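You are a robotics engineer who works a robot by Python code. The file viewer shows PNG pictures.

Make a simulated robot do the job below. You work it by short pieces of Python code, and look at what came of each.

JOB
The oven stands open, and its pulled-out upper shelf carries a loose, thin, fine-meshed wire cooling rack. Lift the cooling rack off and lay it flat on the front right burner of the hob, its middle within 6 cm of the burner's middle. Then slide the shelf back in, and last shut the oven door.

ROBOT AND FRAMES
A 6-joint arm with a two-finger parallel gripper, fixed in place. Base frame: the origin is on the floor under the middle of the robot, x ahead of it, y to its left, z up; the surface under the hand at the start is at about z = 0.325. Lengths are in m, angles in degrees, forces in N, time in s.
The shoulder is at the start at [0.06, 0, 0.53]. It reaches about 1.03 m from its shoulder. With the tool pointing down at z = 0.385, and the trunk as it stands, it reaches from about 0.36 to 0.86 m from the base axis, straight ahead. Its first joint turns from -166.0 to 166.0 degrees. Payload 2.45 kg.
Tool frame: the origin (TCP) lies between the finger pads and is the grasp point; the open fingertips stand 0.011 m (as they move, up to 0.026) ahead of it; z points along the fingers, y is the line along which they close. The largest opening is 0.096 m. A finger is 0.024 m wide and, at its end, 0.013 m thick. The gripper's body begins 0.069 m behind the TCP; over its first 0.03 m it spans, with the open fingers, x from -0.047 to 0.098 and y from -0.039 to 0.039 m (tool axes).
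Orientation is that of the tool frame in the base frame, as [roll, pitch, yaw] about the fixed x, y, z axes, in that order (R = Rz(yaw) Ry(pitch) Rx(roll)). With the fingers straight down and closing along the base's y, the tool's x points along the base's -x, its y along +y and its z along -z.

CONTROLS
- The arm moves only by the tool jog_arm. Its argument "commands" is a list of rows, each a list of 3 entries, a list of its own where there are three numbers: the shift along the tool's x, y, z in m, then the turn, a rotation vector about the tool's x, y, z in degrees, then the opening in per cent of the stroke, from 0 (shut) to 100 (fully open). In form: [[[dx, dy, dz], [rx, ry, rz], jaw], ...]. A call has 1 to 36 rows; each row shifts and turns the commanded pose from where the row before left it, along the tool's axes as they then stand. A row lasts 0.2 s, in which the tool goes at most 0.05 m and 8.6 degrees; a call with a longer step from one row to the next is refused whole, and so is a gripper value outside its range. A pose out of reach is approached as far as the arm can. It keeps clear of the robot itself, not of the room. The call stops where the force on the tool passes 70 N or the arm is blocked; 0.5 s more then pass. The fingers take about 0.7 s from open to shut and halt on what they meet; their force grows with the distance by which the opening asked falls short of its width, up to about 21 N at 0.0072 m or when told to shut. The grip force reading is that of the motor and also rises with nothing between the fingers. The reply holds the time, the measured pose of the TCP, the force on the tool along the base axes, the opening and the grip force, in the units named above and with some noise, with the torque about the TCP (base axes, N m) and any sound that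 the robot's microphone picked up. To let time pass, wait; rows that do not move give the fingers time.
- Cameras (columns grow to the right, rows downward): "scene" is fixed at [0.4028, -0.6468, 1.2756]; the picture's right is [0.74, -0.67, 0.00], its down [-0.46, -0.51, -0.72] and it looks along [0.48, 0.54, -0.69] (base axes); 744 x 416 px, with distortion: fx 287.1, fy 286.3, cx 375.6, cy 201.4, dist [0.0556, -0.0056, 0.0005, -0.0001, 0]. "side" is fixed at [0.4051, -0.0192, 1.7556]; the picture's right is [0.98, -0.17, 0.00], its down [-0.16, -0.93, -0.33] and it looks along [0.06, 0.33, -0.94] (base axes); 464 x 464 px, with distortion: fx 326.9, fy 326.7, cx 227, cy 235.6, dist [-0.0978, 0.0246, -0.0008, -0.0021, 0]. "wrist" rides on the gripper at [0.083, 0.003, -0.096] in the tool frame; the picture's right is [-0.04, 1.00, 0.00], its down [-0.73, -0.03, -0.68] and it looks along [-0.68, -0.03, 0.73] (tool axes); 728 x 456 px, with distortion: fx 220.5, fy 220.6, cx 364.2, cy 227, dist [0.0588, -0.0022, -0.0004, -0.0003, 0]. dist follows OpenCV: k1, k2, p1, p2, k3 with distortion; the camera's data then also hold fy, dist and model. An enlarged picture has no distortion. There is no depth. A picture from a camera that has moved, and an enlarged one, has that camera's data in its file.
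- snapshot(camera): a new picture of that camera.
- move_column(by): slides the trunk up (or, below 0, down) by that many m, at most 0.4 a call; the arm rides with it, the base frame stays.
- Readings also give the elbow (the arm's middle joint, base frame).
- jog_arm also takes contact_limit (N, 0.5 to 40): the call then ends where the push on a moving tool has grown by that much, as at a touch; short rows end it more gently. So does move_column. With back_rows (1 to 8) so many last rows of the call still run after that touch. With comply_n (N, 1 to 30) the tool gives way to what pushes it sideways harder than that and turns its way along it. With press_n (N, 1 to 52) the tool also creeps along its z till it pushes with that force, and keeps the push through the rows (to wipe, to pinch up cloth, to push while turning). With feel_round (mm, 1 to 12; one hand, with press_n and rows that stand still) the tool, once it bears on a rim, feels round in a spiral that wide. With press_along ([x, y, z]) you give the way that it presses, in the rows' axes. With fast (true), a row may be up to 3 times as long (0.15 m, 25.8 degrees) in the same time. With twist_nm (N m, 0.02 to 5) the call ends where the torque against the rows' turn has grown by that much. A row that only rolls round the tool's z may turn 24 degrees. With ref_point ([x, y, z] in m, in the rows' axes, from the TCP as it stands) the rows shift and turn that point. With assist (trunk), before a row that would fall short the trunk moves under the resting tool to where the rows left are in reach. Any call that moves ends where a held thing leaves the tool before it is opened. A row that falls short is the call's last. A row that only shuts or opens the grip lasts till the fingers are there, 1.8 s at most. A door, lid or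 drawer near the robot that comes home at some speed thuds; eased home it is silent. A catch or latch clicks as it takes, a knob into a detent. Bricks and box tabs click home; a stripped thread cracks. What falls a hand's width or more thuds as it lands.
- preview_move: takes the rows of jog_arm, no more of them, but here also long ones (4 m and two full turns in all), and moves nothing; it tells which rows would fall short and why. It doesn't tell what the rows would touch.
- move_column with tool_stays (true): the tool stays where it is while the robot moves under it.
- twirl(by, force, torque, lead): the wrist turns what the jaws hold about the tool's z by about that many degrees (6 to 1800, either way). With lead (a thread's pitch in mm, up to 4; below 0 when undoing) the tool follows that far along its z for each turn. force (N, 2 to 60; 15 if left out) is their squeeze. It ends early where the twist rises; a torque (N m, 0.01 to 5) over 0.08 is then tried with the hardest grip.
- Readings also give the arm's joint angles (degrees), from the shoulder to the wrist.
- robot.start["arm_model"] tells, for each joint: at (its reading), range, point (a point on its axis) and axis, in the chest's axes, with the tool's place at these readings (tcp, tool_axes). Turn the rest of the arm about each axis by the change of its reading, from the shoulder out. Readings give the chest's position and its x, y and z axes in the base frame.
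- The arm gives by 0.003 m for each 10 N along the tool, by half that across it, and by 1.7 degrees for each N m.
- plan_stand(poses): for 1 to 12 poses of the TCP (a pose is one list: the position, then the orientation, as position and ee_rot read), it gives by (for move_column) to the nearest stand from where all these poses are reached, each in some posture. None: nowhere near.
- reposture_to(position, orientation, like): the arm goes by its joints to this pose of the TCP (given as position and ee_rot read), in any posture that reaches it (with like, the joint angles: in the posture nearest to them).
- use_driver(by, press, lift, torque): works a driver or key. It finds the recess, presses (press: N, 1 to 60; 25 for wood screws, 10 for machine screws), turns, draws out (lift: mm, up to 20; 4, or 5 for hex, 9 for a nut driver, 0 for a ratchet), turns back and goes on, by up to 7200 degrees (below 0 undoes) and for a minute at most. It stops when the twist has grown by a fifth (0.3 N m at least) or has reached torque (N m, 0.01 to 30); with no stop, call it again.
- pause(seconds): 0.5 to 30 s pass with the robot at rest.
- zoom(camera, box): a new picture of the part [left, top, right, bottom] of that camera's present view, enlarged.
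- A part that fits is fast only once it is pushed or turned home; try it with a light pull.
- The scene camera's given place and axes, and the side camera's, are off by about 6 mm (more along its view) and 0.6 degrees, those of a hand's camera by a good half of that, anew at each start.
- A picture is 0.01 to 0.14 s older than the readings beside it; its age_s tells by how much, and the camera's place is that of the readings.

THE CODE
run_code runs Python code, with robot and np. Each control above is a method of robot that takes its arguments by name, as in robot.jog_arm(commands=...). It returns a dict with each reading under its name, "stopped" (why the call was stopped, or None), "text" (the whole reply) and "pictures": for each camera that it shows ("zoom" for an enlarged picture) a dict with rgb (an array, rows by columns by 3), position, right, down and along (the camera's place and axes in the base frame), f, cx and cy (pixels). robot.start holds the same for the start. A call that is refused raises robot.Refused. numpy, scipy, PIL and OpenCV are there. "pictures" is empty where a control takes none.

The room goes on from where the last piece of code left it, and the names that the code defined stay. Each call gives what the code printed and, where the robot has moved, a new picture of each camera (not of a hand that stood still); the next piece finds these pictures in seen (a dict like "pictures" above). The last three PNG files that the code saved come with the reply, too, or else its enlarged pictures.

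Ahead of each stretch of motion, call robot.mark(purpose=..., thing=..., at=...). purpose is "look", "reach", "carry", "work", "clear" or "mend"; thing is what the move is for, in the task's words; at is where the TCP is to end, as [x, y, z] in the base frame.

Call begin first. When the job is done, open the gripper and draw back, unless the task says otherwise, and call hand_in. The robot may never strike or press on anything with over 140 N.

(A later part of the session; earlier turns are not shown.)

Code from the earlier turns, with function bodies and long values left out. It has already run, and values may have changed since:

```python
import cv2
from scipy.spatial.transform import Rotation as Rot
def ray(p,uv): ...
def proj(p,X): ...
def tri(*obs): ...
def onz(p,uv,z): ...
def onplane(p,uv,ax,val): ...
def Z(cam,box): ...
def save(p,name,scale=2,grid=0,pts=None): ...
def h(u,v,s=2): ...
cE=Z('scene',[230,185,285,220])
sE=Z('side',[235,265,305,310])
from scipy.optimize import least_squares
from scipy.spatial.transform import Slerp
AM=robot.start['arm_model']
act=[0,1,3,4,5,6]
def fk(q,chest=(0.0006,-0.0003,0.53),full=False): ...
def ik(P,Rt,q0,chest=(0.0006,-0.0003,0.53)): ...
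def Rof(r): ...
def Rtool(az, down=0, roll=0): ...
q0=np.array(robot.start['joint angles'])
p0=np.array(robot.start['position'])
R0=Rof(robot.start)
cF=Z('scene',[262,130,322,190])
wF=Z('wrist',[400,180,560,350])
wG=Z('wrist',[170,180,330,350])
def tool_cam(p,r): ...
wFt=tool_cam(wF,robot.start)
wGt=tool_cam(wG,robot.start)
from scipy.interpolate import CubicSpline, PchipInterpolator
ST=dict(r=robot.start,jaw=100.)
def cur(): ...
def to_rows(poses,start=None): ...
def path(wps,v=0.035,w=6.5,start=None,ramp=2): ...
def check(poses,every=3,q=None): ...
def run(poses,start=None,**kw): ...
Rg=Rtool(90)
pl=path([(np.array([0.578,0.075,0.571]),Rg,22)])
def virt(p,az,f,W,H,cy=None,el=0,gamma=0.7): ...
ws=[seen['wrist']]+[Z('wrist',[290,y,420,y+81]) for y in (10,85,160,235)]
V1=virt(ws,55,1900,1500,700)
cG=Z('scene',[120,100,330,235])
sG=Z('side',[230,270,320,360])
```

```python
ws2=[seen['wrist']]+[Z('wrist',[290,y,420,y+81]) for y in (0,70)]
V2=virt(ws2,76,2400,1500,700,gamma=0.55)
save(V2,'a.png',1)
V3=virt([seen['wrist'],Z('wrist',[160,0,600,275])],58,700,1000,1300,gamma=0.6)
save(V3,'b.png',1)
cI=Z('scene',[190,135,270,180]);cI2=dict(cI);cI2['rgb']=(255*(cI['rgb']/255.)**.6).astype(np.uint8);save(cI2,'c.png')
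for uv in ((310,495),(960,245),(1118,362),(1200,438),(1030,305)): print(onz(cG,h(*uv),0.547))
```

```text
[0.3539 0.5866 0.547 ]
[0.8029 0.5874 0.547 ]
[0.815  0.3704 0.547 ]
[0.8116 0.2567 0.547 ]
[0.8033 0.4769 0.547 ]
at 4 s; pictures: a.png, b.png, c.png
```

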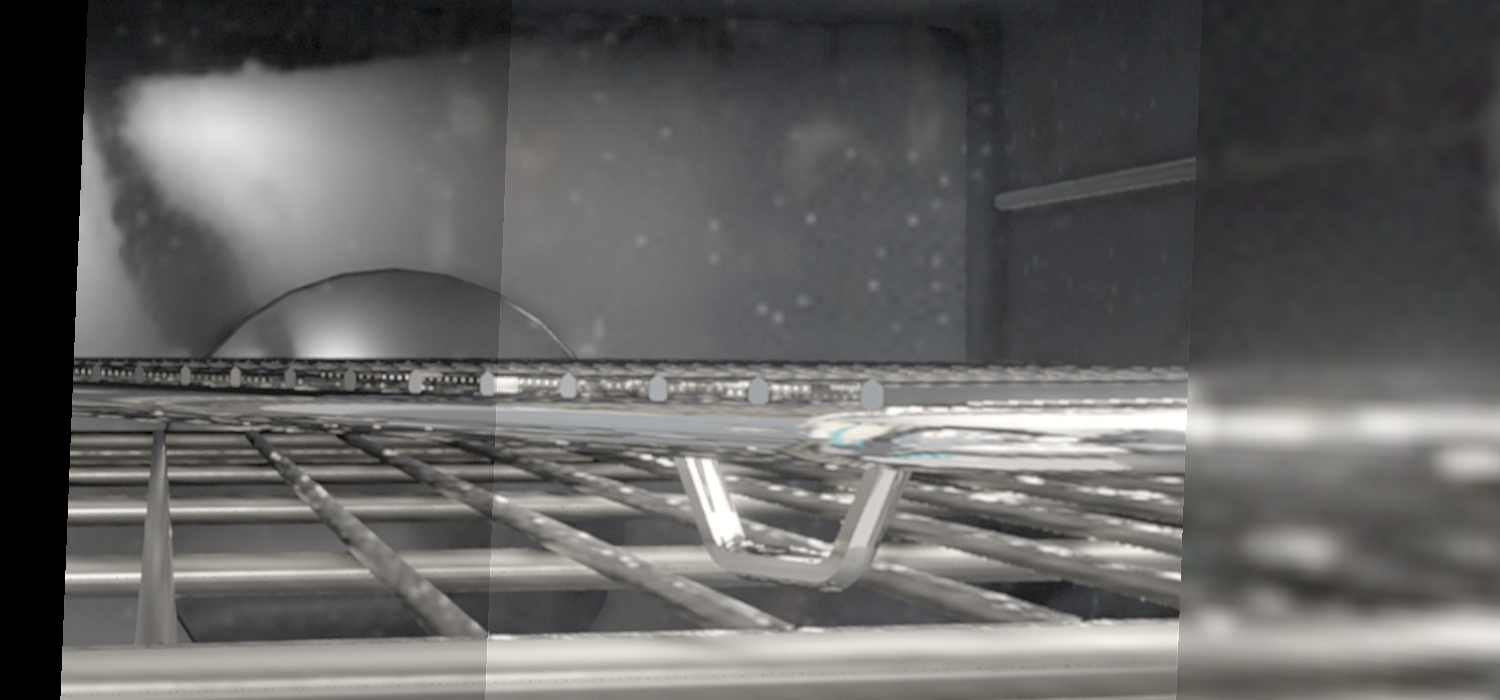

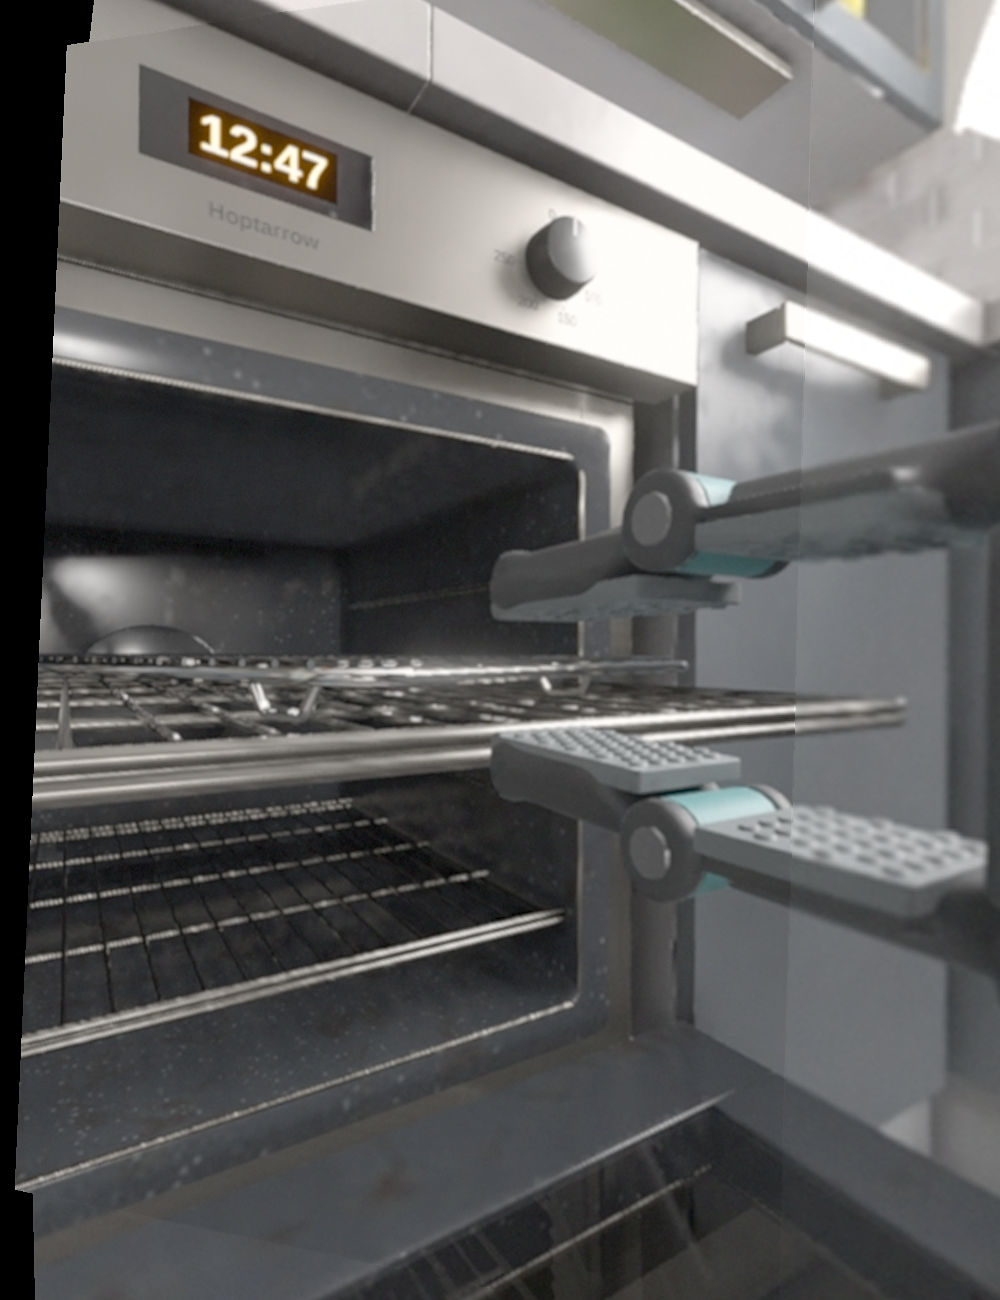

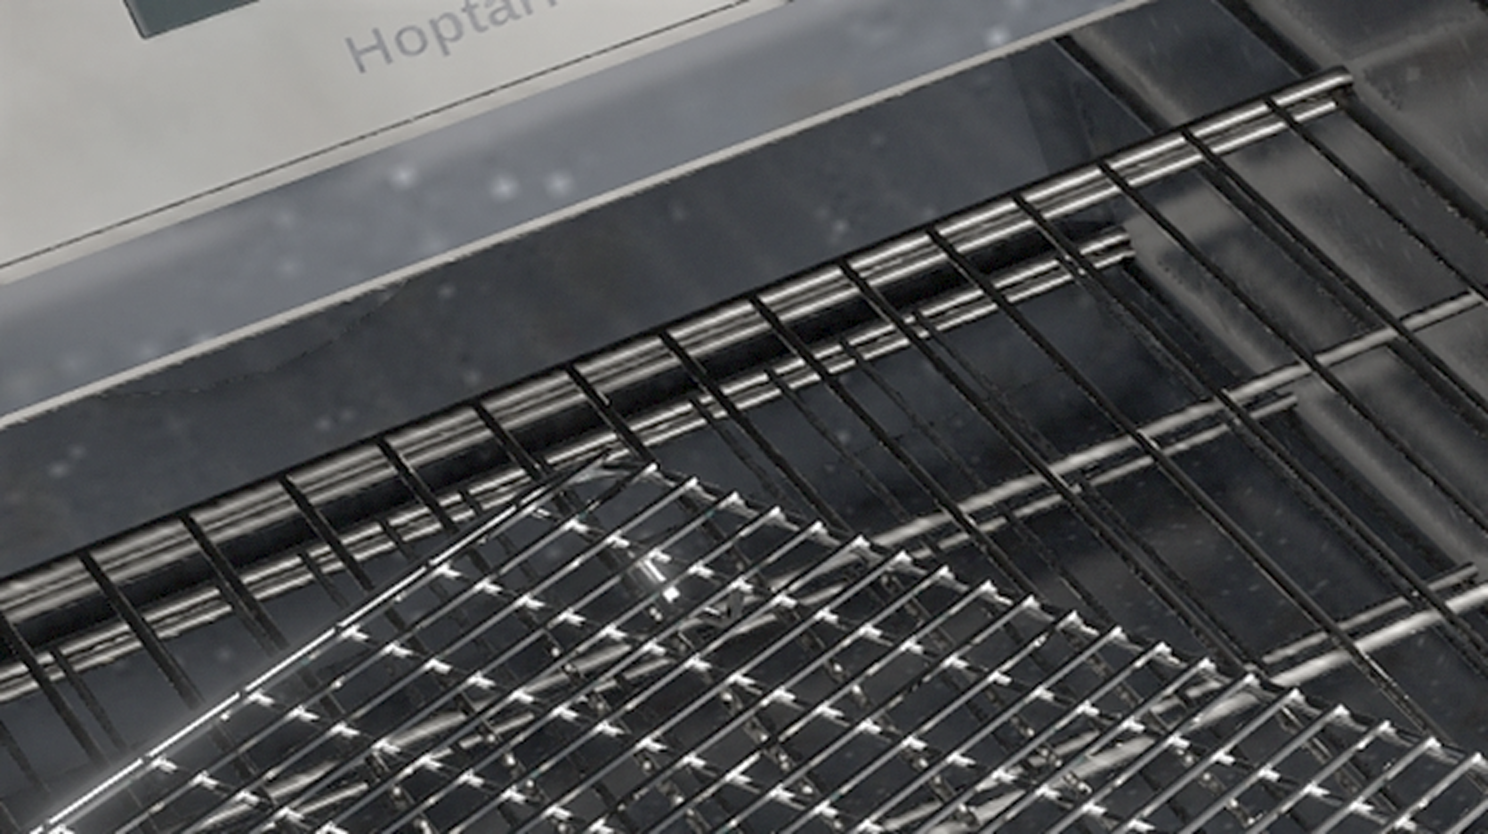

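```python
print('tipL',onz(sG,h(374,362),0.586),'tipR',onz(sG,h(444,351),0.586))
print('corner',[onz(sG,h(*uv),0.567) for uv in((290,323),(310,327),(330,318))])
print('bar front',[onz(sG,h(*uv),0.549) for uv in((180,298),(560,228))],'bar back',[onz(sG,h(*uv),0.549) for uv in((180,283),(560,213))])
print('tip wrist',onplane(V1,(628,600),0,0.5645), onplane(V1,(1035,672),0,0.5645))
print('w1L wrist', tri((V2,(873,393)),(sG,h(277,312))))
ps=[];
for i in range(8):
    s=robot.snapshot(camera='wrist');ps.append(s['pictures']['wrist']['position'])
print(s.keys(),np.mean(ps,0),np.std(ps,0))
for name,obs in {
 'dispTL':[(V3,(140,66)),(cG,h(527,160))],
 'dispBR':[(V3,(373,231)),(cG,h(767,158))],
 'panelBR':[(V3,(696,385)),(cG,h(1165,72))],
 'cavTR':[(V3,(581,462)),(cG,h(1054,167))],
 'seamBot':[(V3,(431,82)),(cG,h(777,22))],
 'lowshelfR':[(V3,(565,912)),(cG,h(1135,535))],
 'doorBR':[(V3,(680,1023)),(cG,h(1265,603))],
 'winBR':[(V3,(730,1094)),(cG,h(1252,686))],
 'knobR':[(V3,(577,226)),(cG,h(970,56))],
 }.items():
    print(name,tri(*obs))
```

```text
tipL [0.5706 0.1041 0.586 ] tipR [0.5958 0.1036 0.586 ]
corner [array([0.5464, 0.1249, 0.567 ]), array([0.5532, 0.1223, 0.567 ]), array([0.561 , 0.1242, 0.567 ])]
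bar front [array([0.5106, 0.143 , 0.549 ]), array([0.654 , 0.1438, 0.549 ])] bar back [array([0.5117, 0.1484, 0.549 ]), array([0.6553, 0.1493, 0.549 ])]
tip wrist [0.5645 0.0972 0.5544] [0.5645 0.0551 0.5551]
w1L wrist (array([0.5406, 0.1297, 0.5697]), [0.0017200056509232998, 0.0017200056509232803])
dict_keys(['stopped', 'text', 'taken', 'pictures']) [ 0.4933 -0.0198  0.5724] [0. 0. 0.]
dispTL (array([0.5225, 0.3263, 0.8301]), [0.00020881914422969368, 0.000208819144229875])
dispBR (array([0.631 , 0.3257, 0.7915]), [5.255190103300631e-05, 5.255190103301491e-05])
panelBR (array([0.8734, 0.3274, 0.7603]), [0.0005879565176860394, 0.0005879565176860106])
cavTR (array([0.8033, 0.3676, 0.7046]), [0.0005640792410900316, 0.0005640792410898618])
seamBot (array([0.6554, 0.3076, 0.8674]), [0.00016245812089400264, 0.0001624581208939398])
lowshelfR (array([0.8026, 0.3876, 0.3824]), [0.0010579487391267884, 0.0010579487391266748])
doorBR (array([0.8737, 0.3411, 0.3009]), [0.0010965420433020252, 0.0010965420433020098])
winBR (array([0.8021, 0.2382, 0.3306]), [0.0007332740335793836, 0.0007332740335792083])
knobR (array([0.7477, 0.3035, 0.8203]), [0.0005734747197449414, 0.0005734747197447285])
at 4 s; pictures: none, as the robot has not moved
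```

```python
pc,Rc=ST['cmd']
pg=pc+np.array([-0.023,0.0385,0.0008])
robot.mark(purpose='reach',thing='cooling rack',at=list(map(float,pg)))
pl=path([(pc+np.array([-0.017,0.016,0.0008]),Rg,17),(pg,Rg,15)],v=0.009,start=ST['cmd'],ramp=2)
r=run(pl,start=ST['cmd'])
def look_grip(az=58,f=1900):
    ws=[robot.snapshot(camera='wrist')['pictures']['wrist']]+[Z('wrist',[290,y,420,y+81]) for y in (10,85,160,235)]
    return virt(ws,az,f,1500,800)
V4=look_grip();save(V4,'a.png',1);print(V4['position'])
sG2=Z('side',[235,275,295,335]);save(sG2,'b.png')
```

```text
time_s: 5.6
position: [0.5552, 0.1157, 0.5717]
ee_rot: [89.8, 0.1, 179.8]
wrist_force: [0.7, 0.1, 1.0]
wrist_torque: [0.01, -0.01, 0.01]
gripper_width: 0.0146
gripper_force: 0.1
joint angles: [12.2, 31.6, 0.0, 113.5, 80.3, 97.0, -55.7]
elbow: [0.3052, -0.0518, 0.862]
joints allow a turn about the tool's z of: [220.0, -110.0]
trunk travel left (down, up): [-0.065, 0.085]
chest position: [0.0006, -0.0003, 0.5299]
chest axes: [[1.0, 0.0, -0.0001], [0.0, 1.0, -0.0001], [0.0001, 0.0001, 1.0]]
[0.471  0.0194 0.5748]
at 6 s; pictures: scene, wrist, side, a.png, b.png
```

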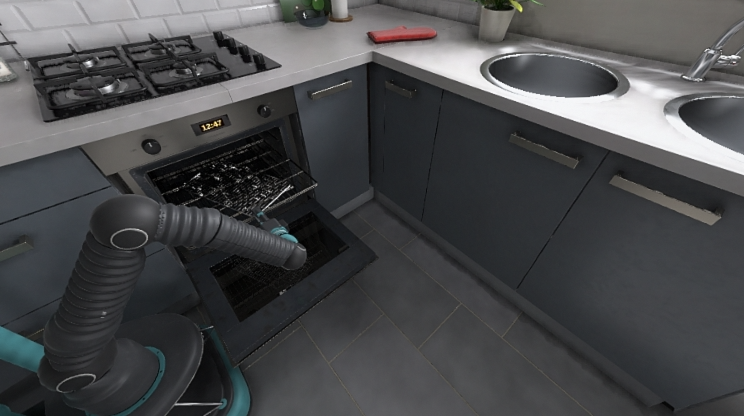

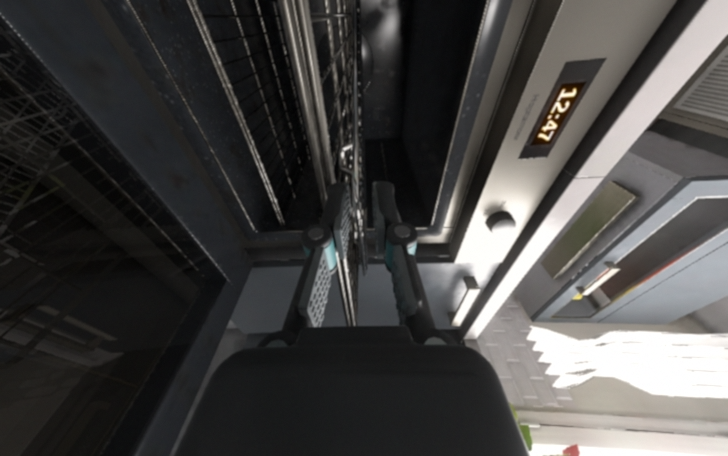

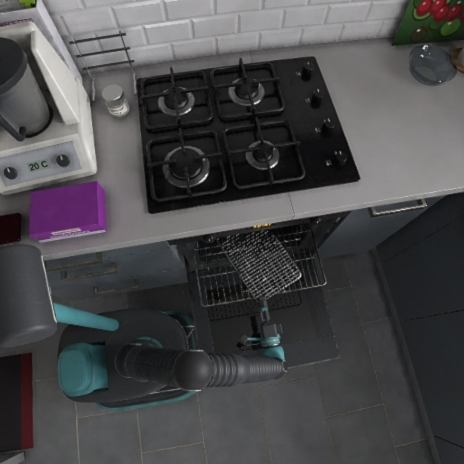

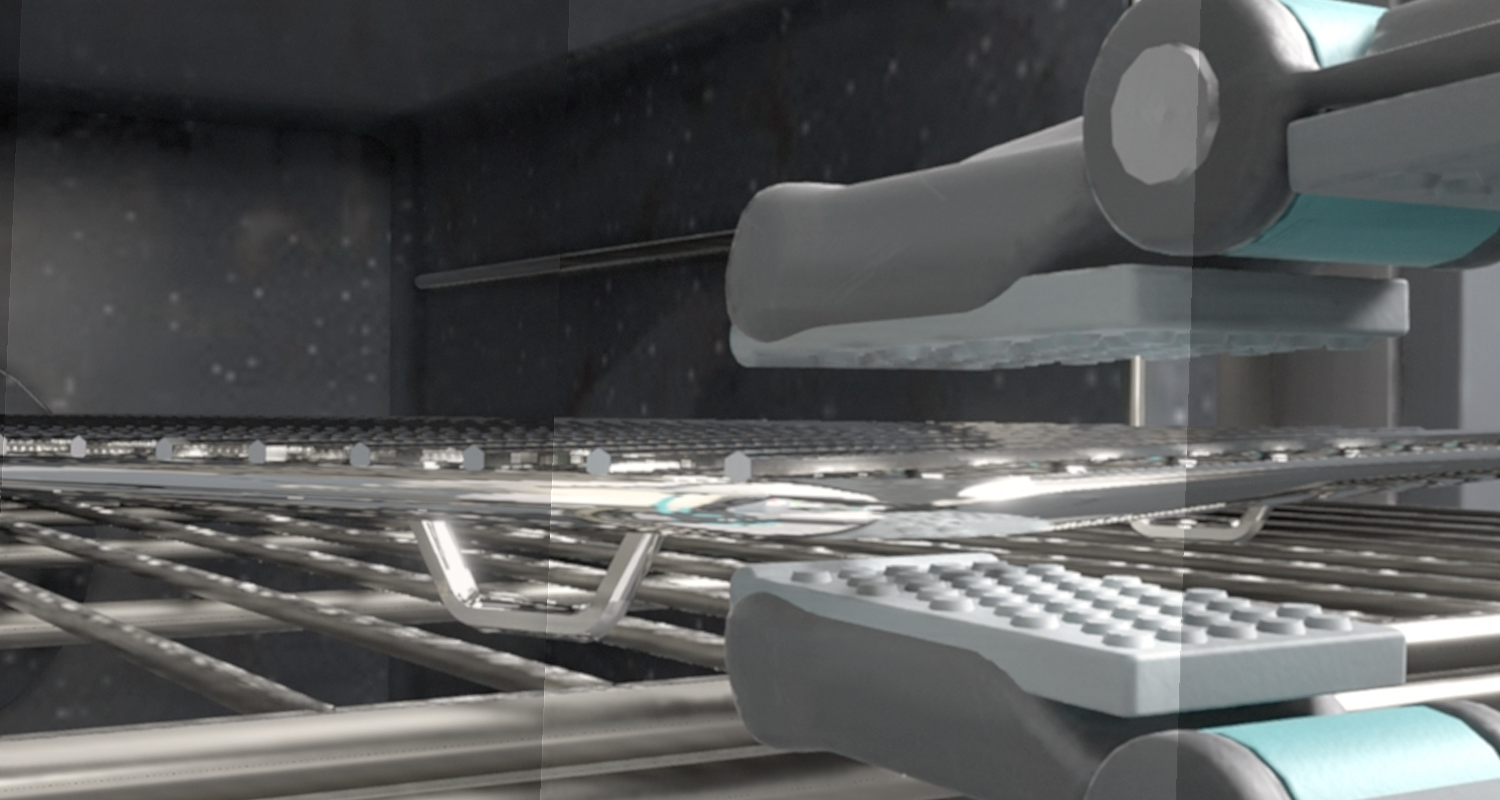

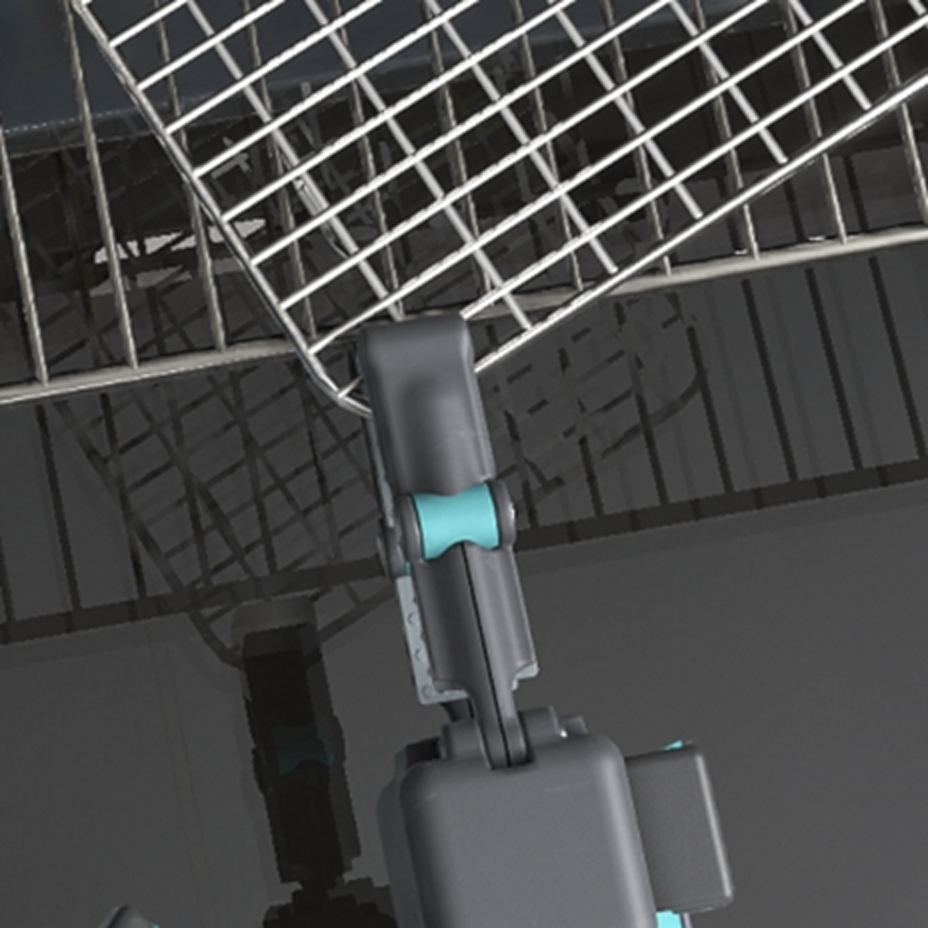

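```python
b=robot.pause(seconds=1.0);print(b['text'])
pc,Rc=ST['cmd']
robot.mark(purpose='reach',thing='cooling rack',at=list(map(float,pc)))
r=run([(pc,Rc,0)]*4,start=ST['cmd'])
V5=look_grip();save(V5,'a.png',1);print(V5['position'])
```

```text
time_s: 6.6
position: [0.5552, 0.1153, 0.5716]
ee_rot: [89.7, 0.1, 179.8]
wrist_force: [-0.5, 0.3, -0.5]
mean force: [-0.05, 0.05, -0.26]
wrist_torque: [-0.02, 0.01, 0.01]
gripper_width: 0.0146
gripper_force: 0.1
joint angles: [12.2, 31.6, 0.0, 113.5, 80.2, 97.1, -55.7]
elbow: [0.3052, -0.0518, 0.862]
trunk travel left (down, up): [-0.065, 0.085]
chest position: [0.0006, -0.0003, 0.5299]
chest axes: [[1.0, 0.0, -0.0001], [0.0, 1.0, 0.0], [0.0001, 0.0, 1.0]]
time_s: 8.2
position: [0.5553, 0.1154, 0.5713]
ee_rot: [89.8, 0.0, 179.8]
wrist_force: [-0.3, 0.5, -0.2]
mean force: [-0.24, 0.11, -0.05]
wrist_torque: [-0.04, 0.01, -0.1]
gripper_width: 0.005
gripper_force: 19.4
joint angles: [12.2, 31.7, 0.0, 113.5, 80.2, 97.0, -55.7]
elbow: [0.3052, -0.0518, 0.862]
joints allow a turn about the tool's z of: [220.0, -110.0]
trunk travel left (down, up): [-0.065, 0.085]
chest position: [0.0007, -0.0003, 0.5299]
chest axes: [[1.0, 0.0, -0.0001], [0.0, 1.0, -0.0001], [0.0001, 0.0001, 1.0]]
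[0.471  0.0191 0.5745]
at 8 s; pictures: scene, wrist, side, a.png
```

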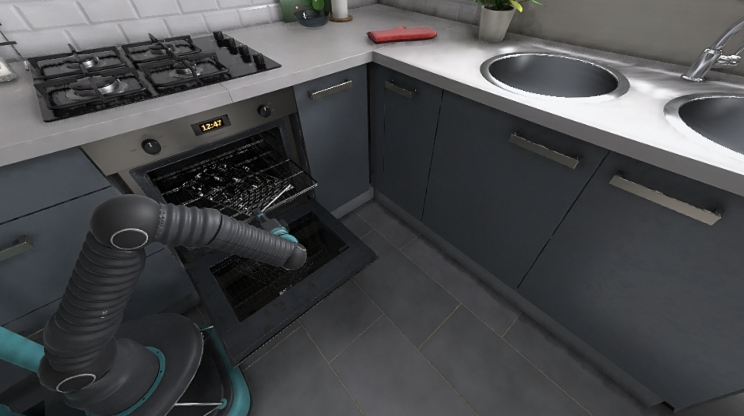

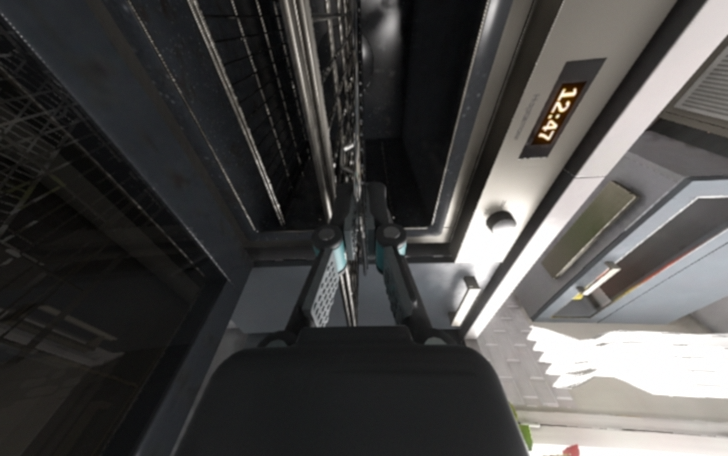

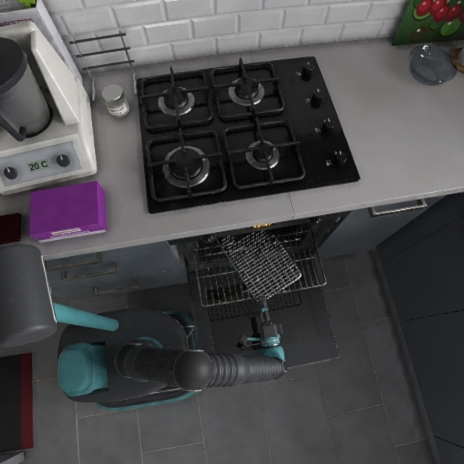

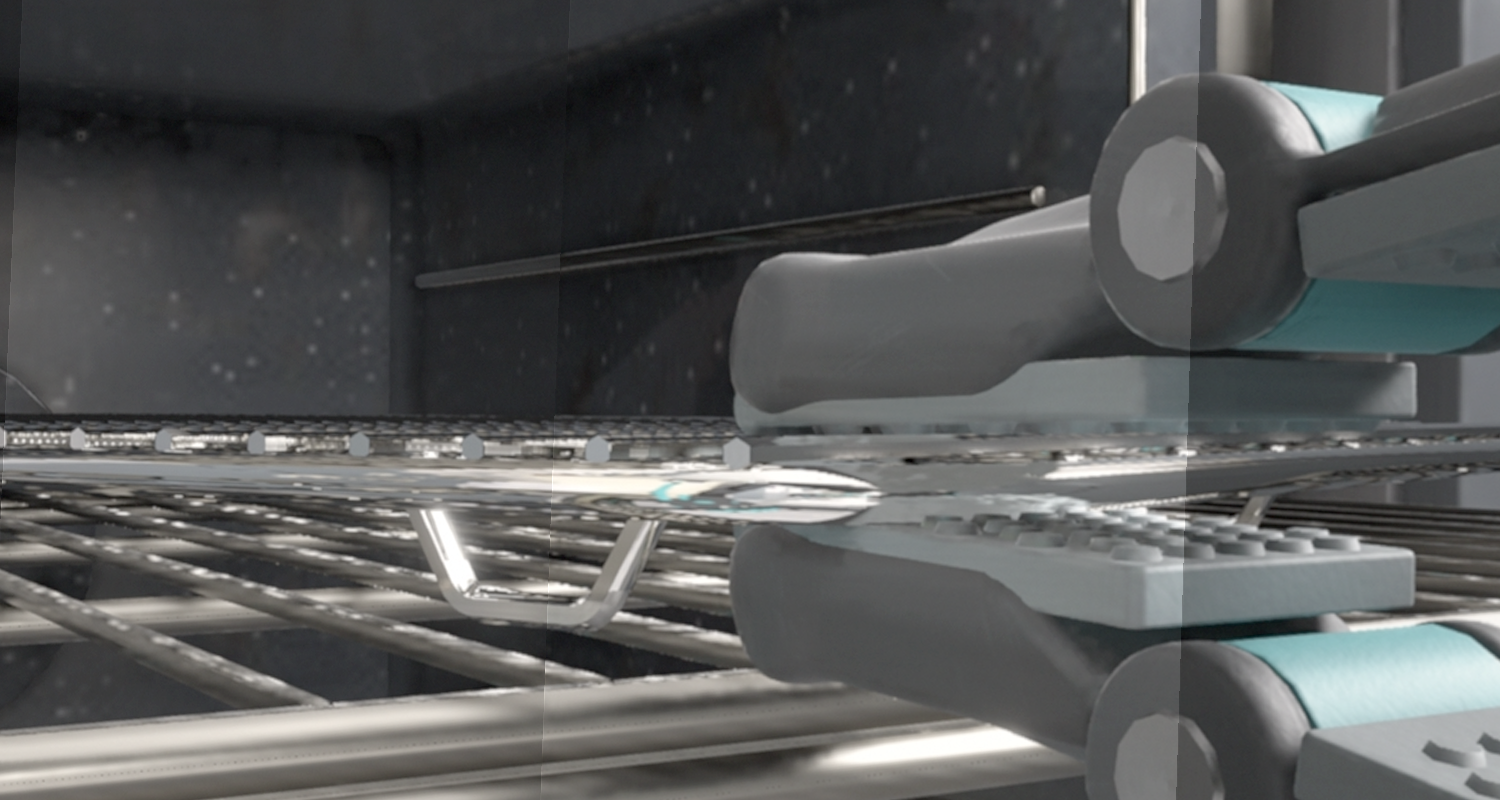

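```python
pc,Rc=ST['cmd'];pgrasp=pc.copy()
pt=pc+np.array([0,-0.024,0.022])
robot.mark(purpose='carry',thing='cooling rack',at=list(map(float,pt)))
pl=path([(pc+np.array([0,-0.004,0.012]),Rg,0),(pt,Rg,0)],v=0.009,start=ST['cmd'])
r=run(pl,start=ST['cmd'])
b=robot.pause(seconds=1.0);print(b['text'])
V6=look_grip(az=66,f=1500);save(V6,'a.png',1);print(V6['position'])
```

```text
time_s: 9.8
position: [0.5542, 0.0892, 0.5936]
ee_rot: [90.1, -0.1, 179.9]
wrist_force: [0.2, -0.5, -2.2]
wrist_torque: [-0.47, 0.02, 0.01]
gripper_width: 0.0059
gripper_force: 20.3
joint angles: [14.9, 29.8, 0.0, 112.0, 78.2, 99.0, -52.7]
elbow: [0.2916, -0.0579, 0.8714]
joints allow a turn about the tool's z of: [220.0, -120.0]
trunk travel left (down, up): [-0.065, 0.085]
chest position: [0.0007, -0.0003, 0.5299]
chest axes: [[1.0, 0.0, -0.0002], [0.0, 1.0, -0.0001], [0.0002, 0.0001, 1.0]]
time_s: 10.8
position: [0.5542, 0.0893, 0.5935]
ee_rot: [90.1, -0.1, 179.9]
wrist_force: [0.1, 0.5, -2.5]
mean force: [0.09, 0.02, -2.4]
wrist_torque: [-0.49, -0.02, -0.05]
gripper_width: 0.0059
gripper_force: 20.3
joint angles: [14.9, 29.8, 0.0, 112.0, 78.2, 99.0, -52.7]
elbow: [0.2916, -0.0579, 0.8714]
trunk travel left (down, up): [-0.065, 0.085]
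chest position: [0.0007, -0.0003, 0.5299]
chest axes: [[1.0, 0.0, -0.0002], [0.0, 1.0, -0.0001], [0.0002, 0.0001, 1.0]]
[ 0.4701 -0.0065  0.597 ]
at 11 s; pictures: scene, wrist, side, a.png
```

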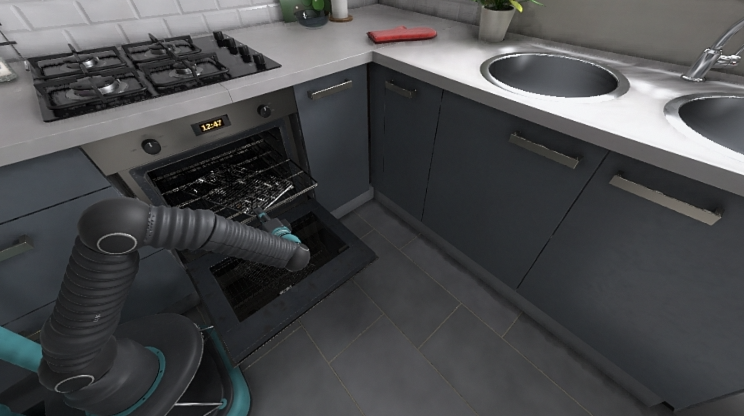

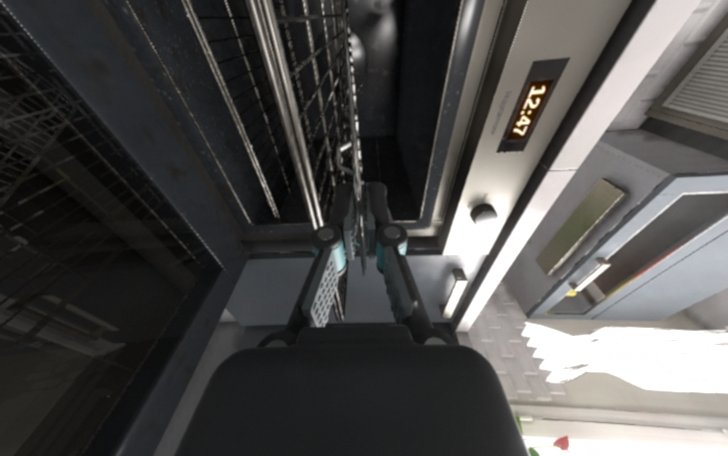

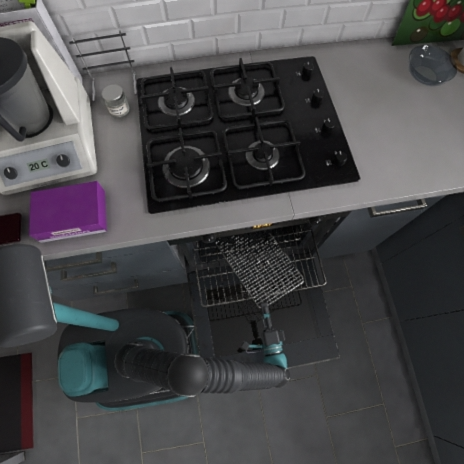

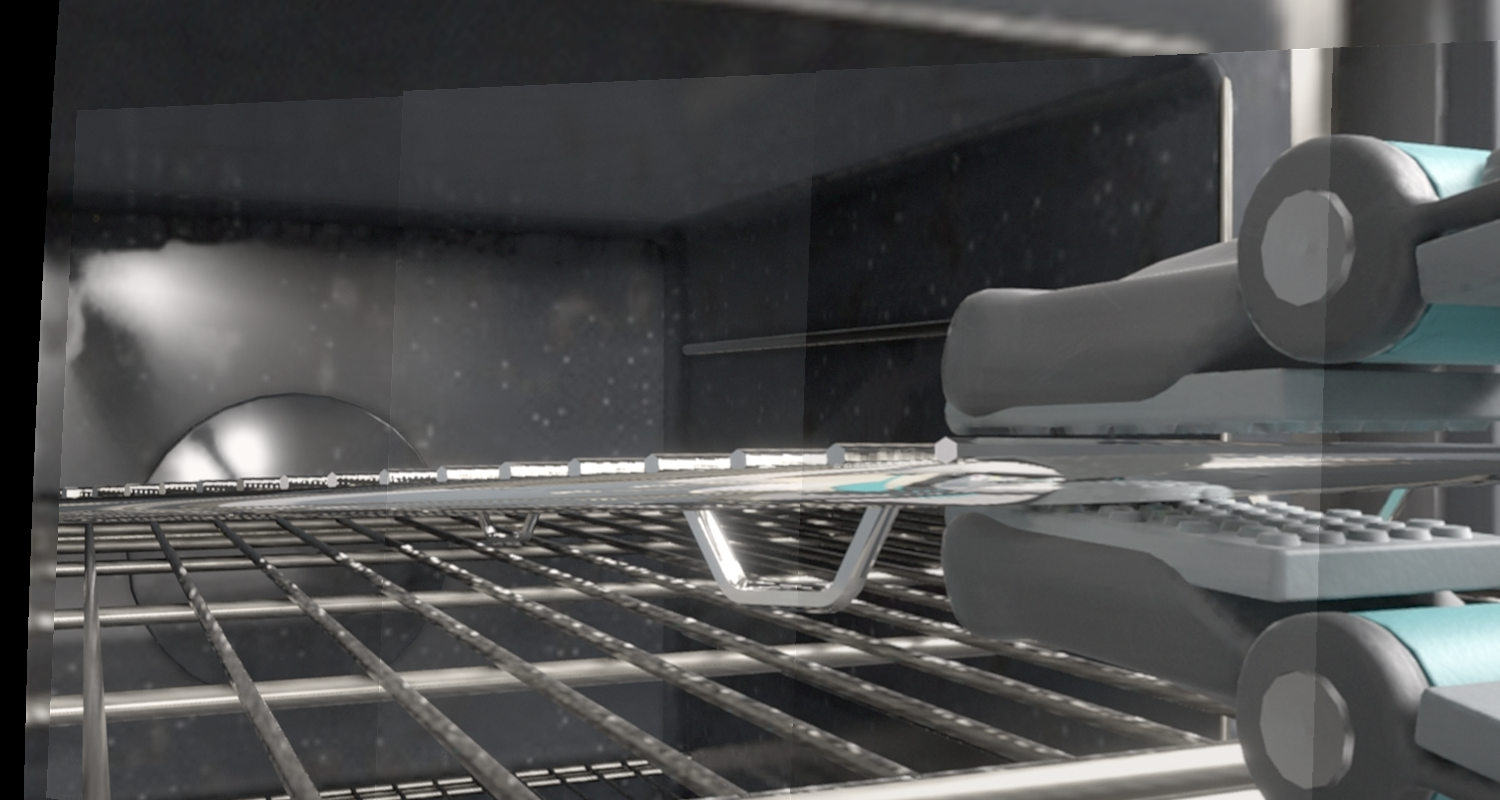

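```python
p,R=cur()
pd=np.array([p[0],p[1],0.5708])
robot.mark(purpose='carry',thing='cooling rack',at=list(map(float,pd)))
pl=path([(pd,Rg,0)],v=0.010,ramp=1)+[(pd,Rg,17)]
r=run(pl)
V7=look_grip();save(V7,'a.png',1);print(V7['position'])
sG2=Z('side',[235,275,295,335]);save(sG2,'b.png')
```

```text
time_s: 12.3
position: [0.5528, 0.091, 0.57]
ee_rot: [89.6, 0.1, -179.8]
wrist_force: [0.5, -0.7, -0.1]
wrist_torque: [0.0, 0.02, -0.02]
gripper_width: 0.016
gripper_force: 0.0
joint angles: [14.9, 32.3, 0.0, 112.4, 77.9, 98.8, -55.6]
elbow: [0.3088, -0.0652, 0.8609]
joints allow a turn about the tool's z of: [220.0, -110.0]
trunk travel left (down, up): [-0.065, 0.085]
chest position: [0.0006, -0.0003, 0.5299]
chest axes: [[1.0, 0.0, -0.0001], [0.0, 1.0, 0.0], [0.0001, 0.0, 1.0]]
[ 0.4708 -0.0055  0.5732]
at 12 s; pictures: scene, wrist, side, a.png, b.png
```

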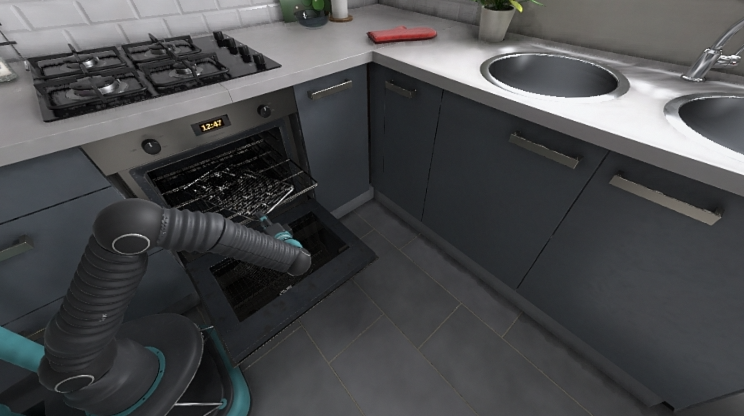

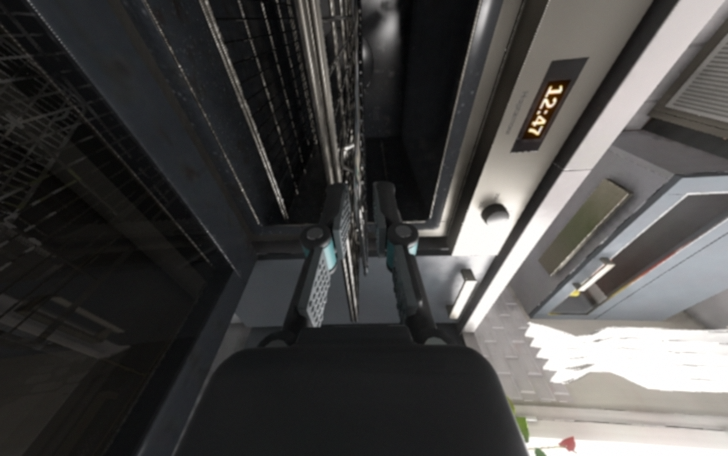

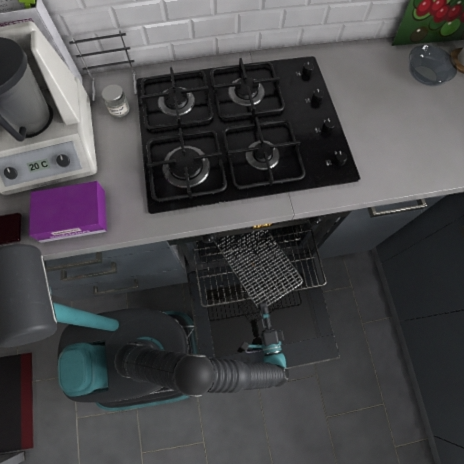

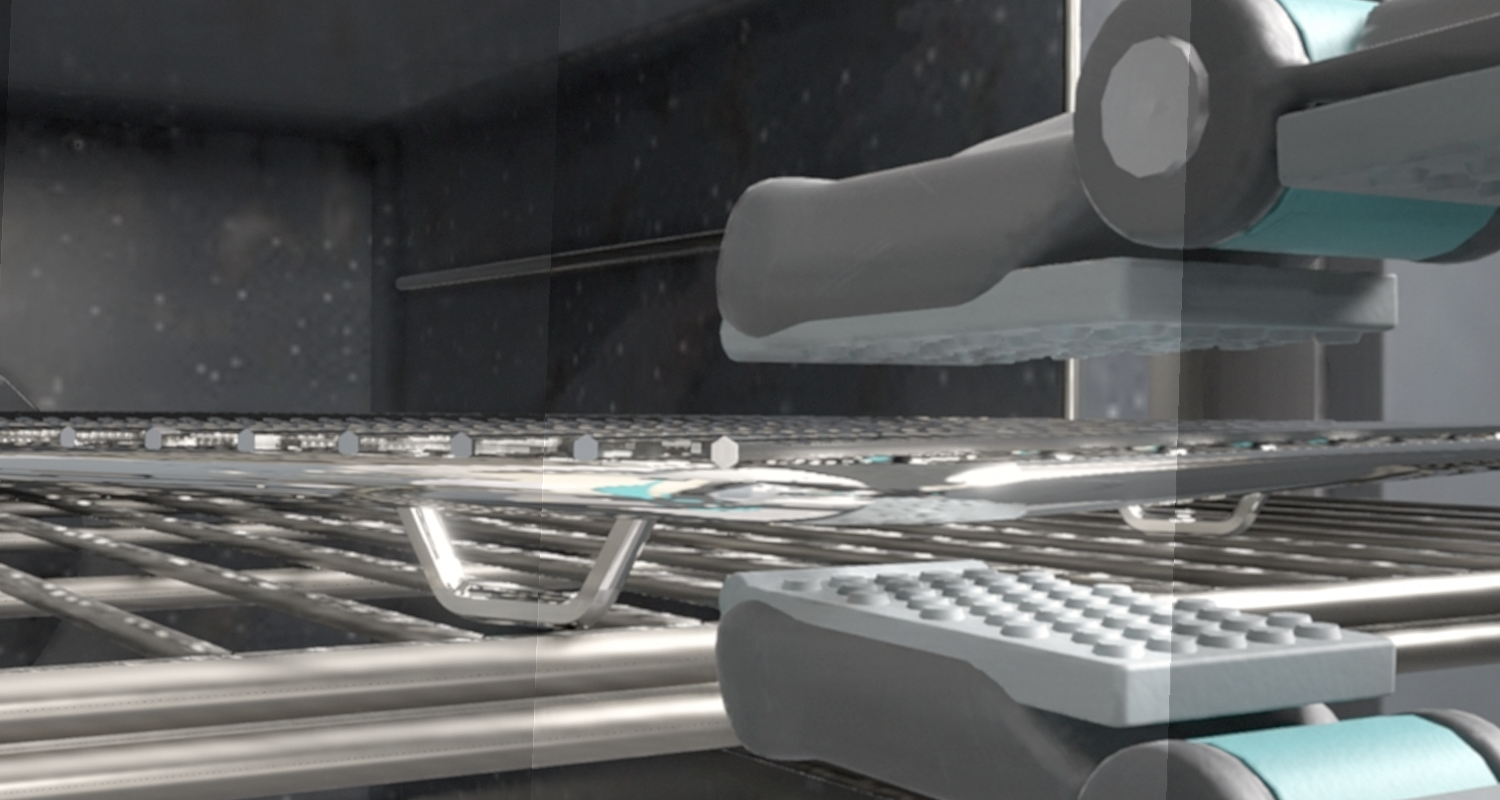

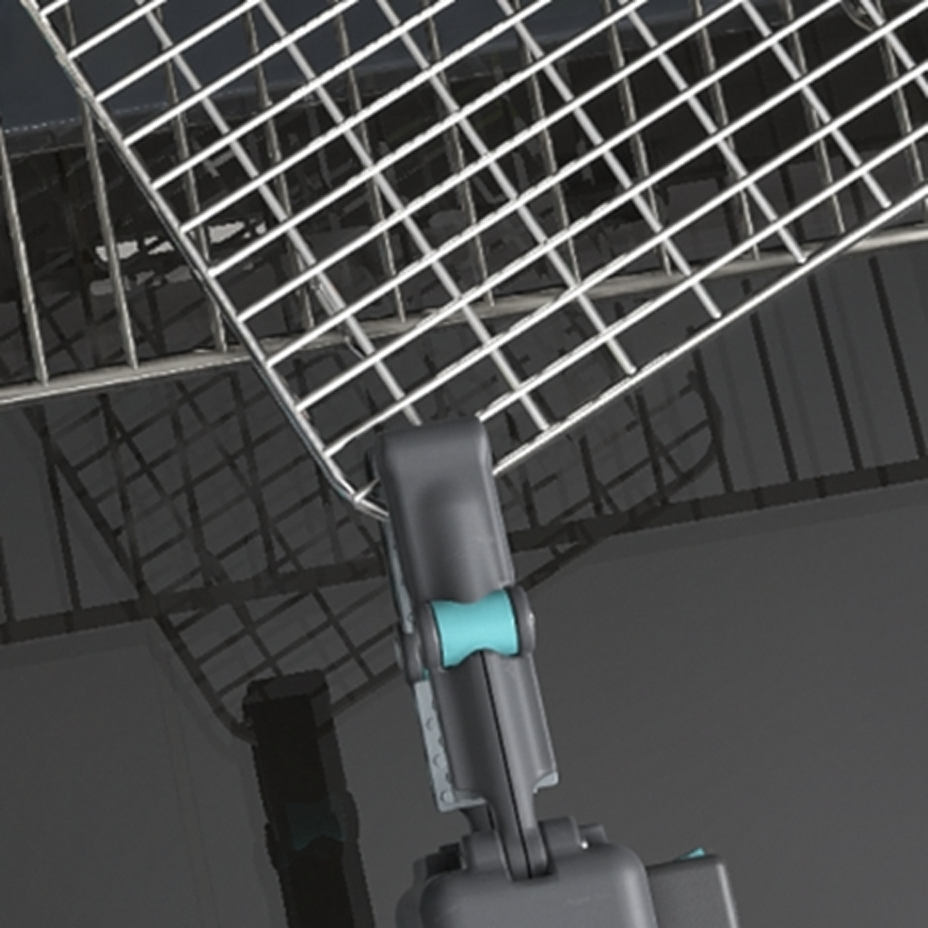

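```python
pg=np.array([0.557,0.1140,0.5705])
robot.mark(purpose='reach',thing='cooling rack',at=list(map(float,pg)))
r=run(path([(pg,Rg,17)],v=0.009,ramp=1)+[(pg,Rg,0)])
rg=r
sG3=Z('side',[215,225,305,315]);cA3=Z('scene',[185,150,305,230])
if r['gripper_force']>15:
    p,R=cur()
    pt=p+np.array([0,-0.03,0.04])
    robot.mark(purpose='carry',thing='cooling rack',at=list(map(float,pt)))
    r=run(path([(p+np.array([0,-0.005,0.02]),Rtool(90,-1),0),(pt,Rtool(90,-1.5),0)],v=0.012))
    V8=look_grip(az=66,f=1500);save(V8,'a.png',1);print(V8['position'])
save(sG3,'b.png')
```

```text
time_s: 14.4
position: [0.5592, 0.1136, 0.5721]
ee_rot: [90.2, -0.2, -180.0]
wrist_force: [1.1, -0.1, -0.4]
wrist_torque: [-0.05, -0.06, -0.01]
gripper_width: 0.0052
gripper_force: 20.0
joint angles: [12.2, 32.1, 0.0, 112.2, 79.9, 97.0, -54.8]
elbow: [0.31, -0.054, 0.8609]
joints allow a turn about the tool's z of: [220.0, -110.0]
trunk travel left (down, up): [-0.065, 0.085]
chest position: [0.0007, -0.0003, 0.5299]
chest axes: [[1.0, 0.0, -0.0001], [0.0, 1.0, -0.0001], [0.0001, 0.0001, 1.0]]
time_s: 16.2
position: [0.5592, 0.0837, 0.6104]
ee_rot: [88.7, 0.1, 179.6]
wrist_force: [0.8, 0.5, -3.0]
wrist_torque: [-0.53, 0.05, 0.02]
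gripper_width: 0.0052
gripper_force: 19.9
joint angles: [15.4, 29.1, 0.0, 110.7, 79.2, 100.7, -50.7]
elbow: [0.2884, -0.0671, 0.8745]
joints allow a turn about the tool's z of: [220.0, -120.0]
trunk travel left (down, up): [-0.065, 0.085]
chest position: [0.0007, -0.0003, 0.5299]
chest axes: [[1.0, 0.0, -0.0002], [0.0, 1.0, -0.0001], [0.0002, 0.0001, 1.0]]
[ 0.4761 -0.0112  0.6119]
at 16 s; pictures: scene, wrist, side, a.png, b.png
```

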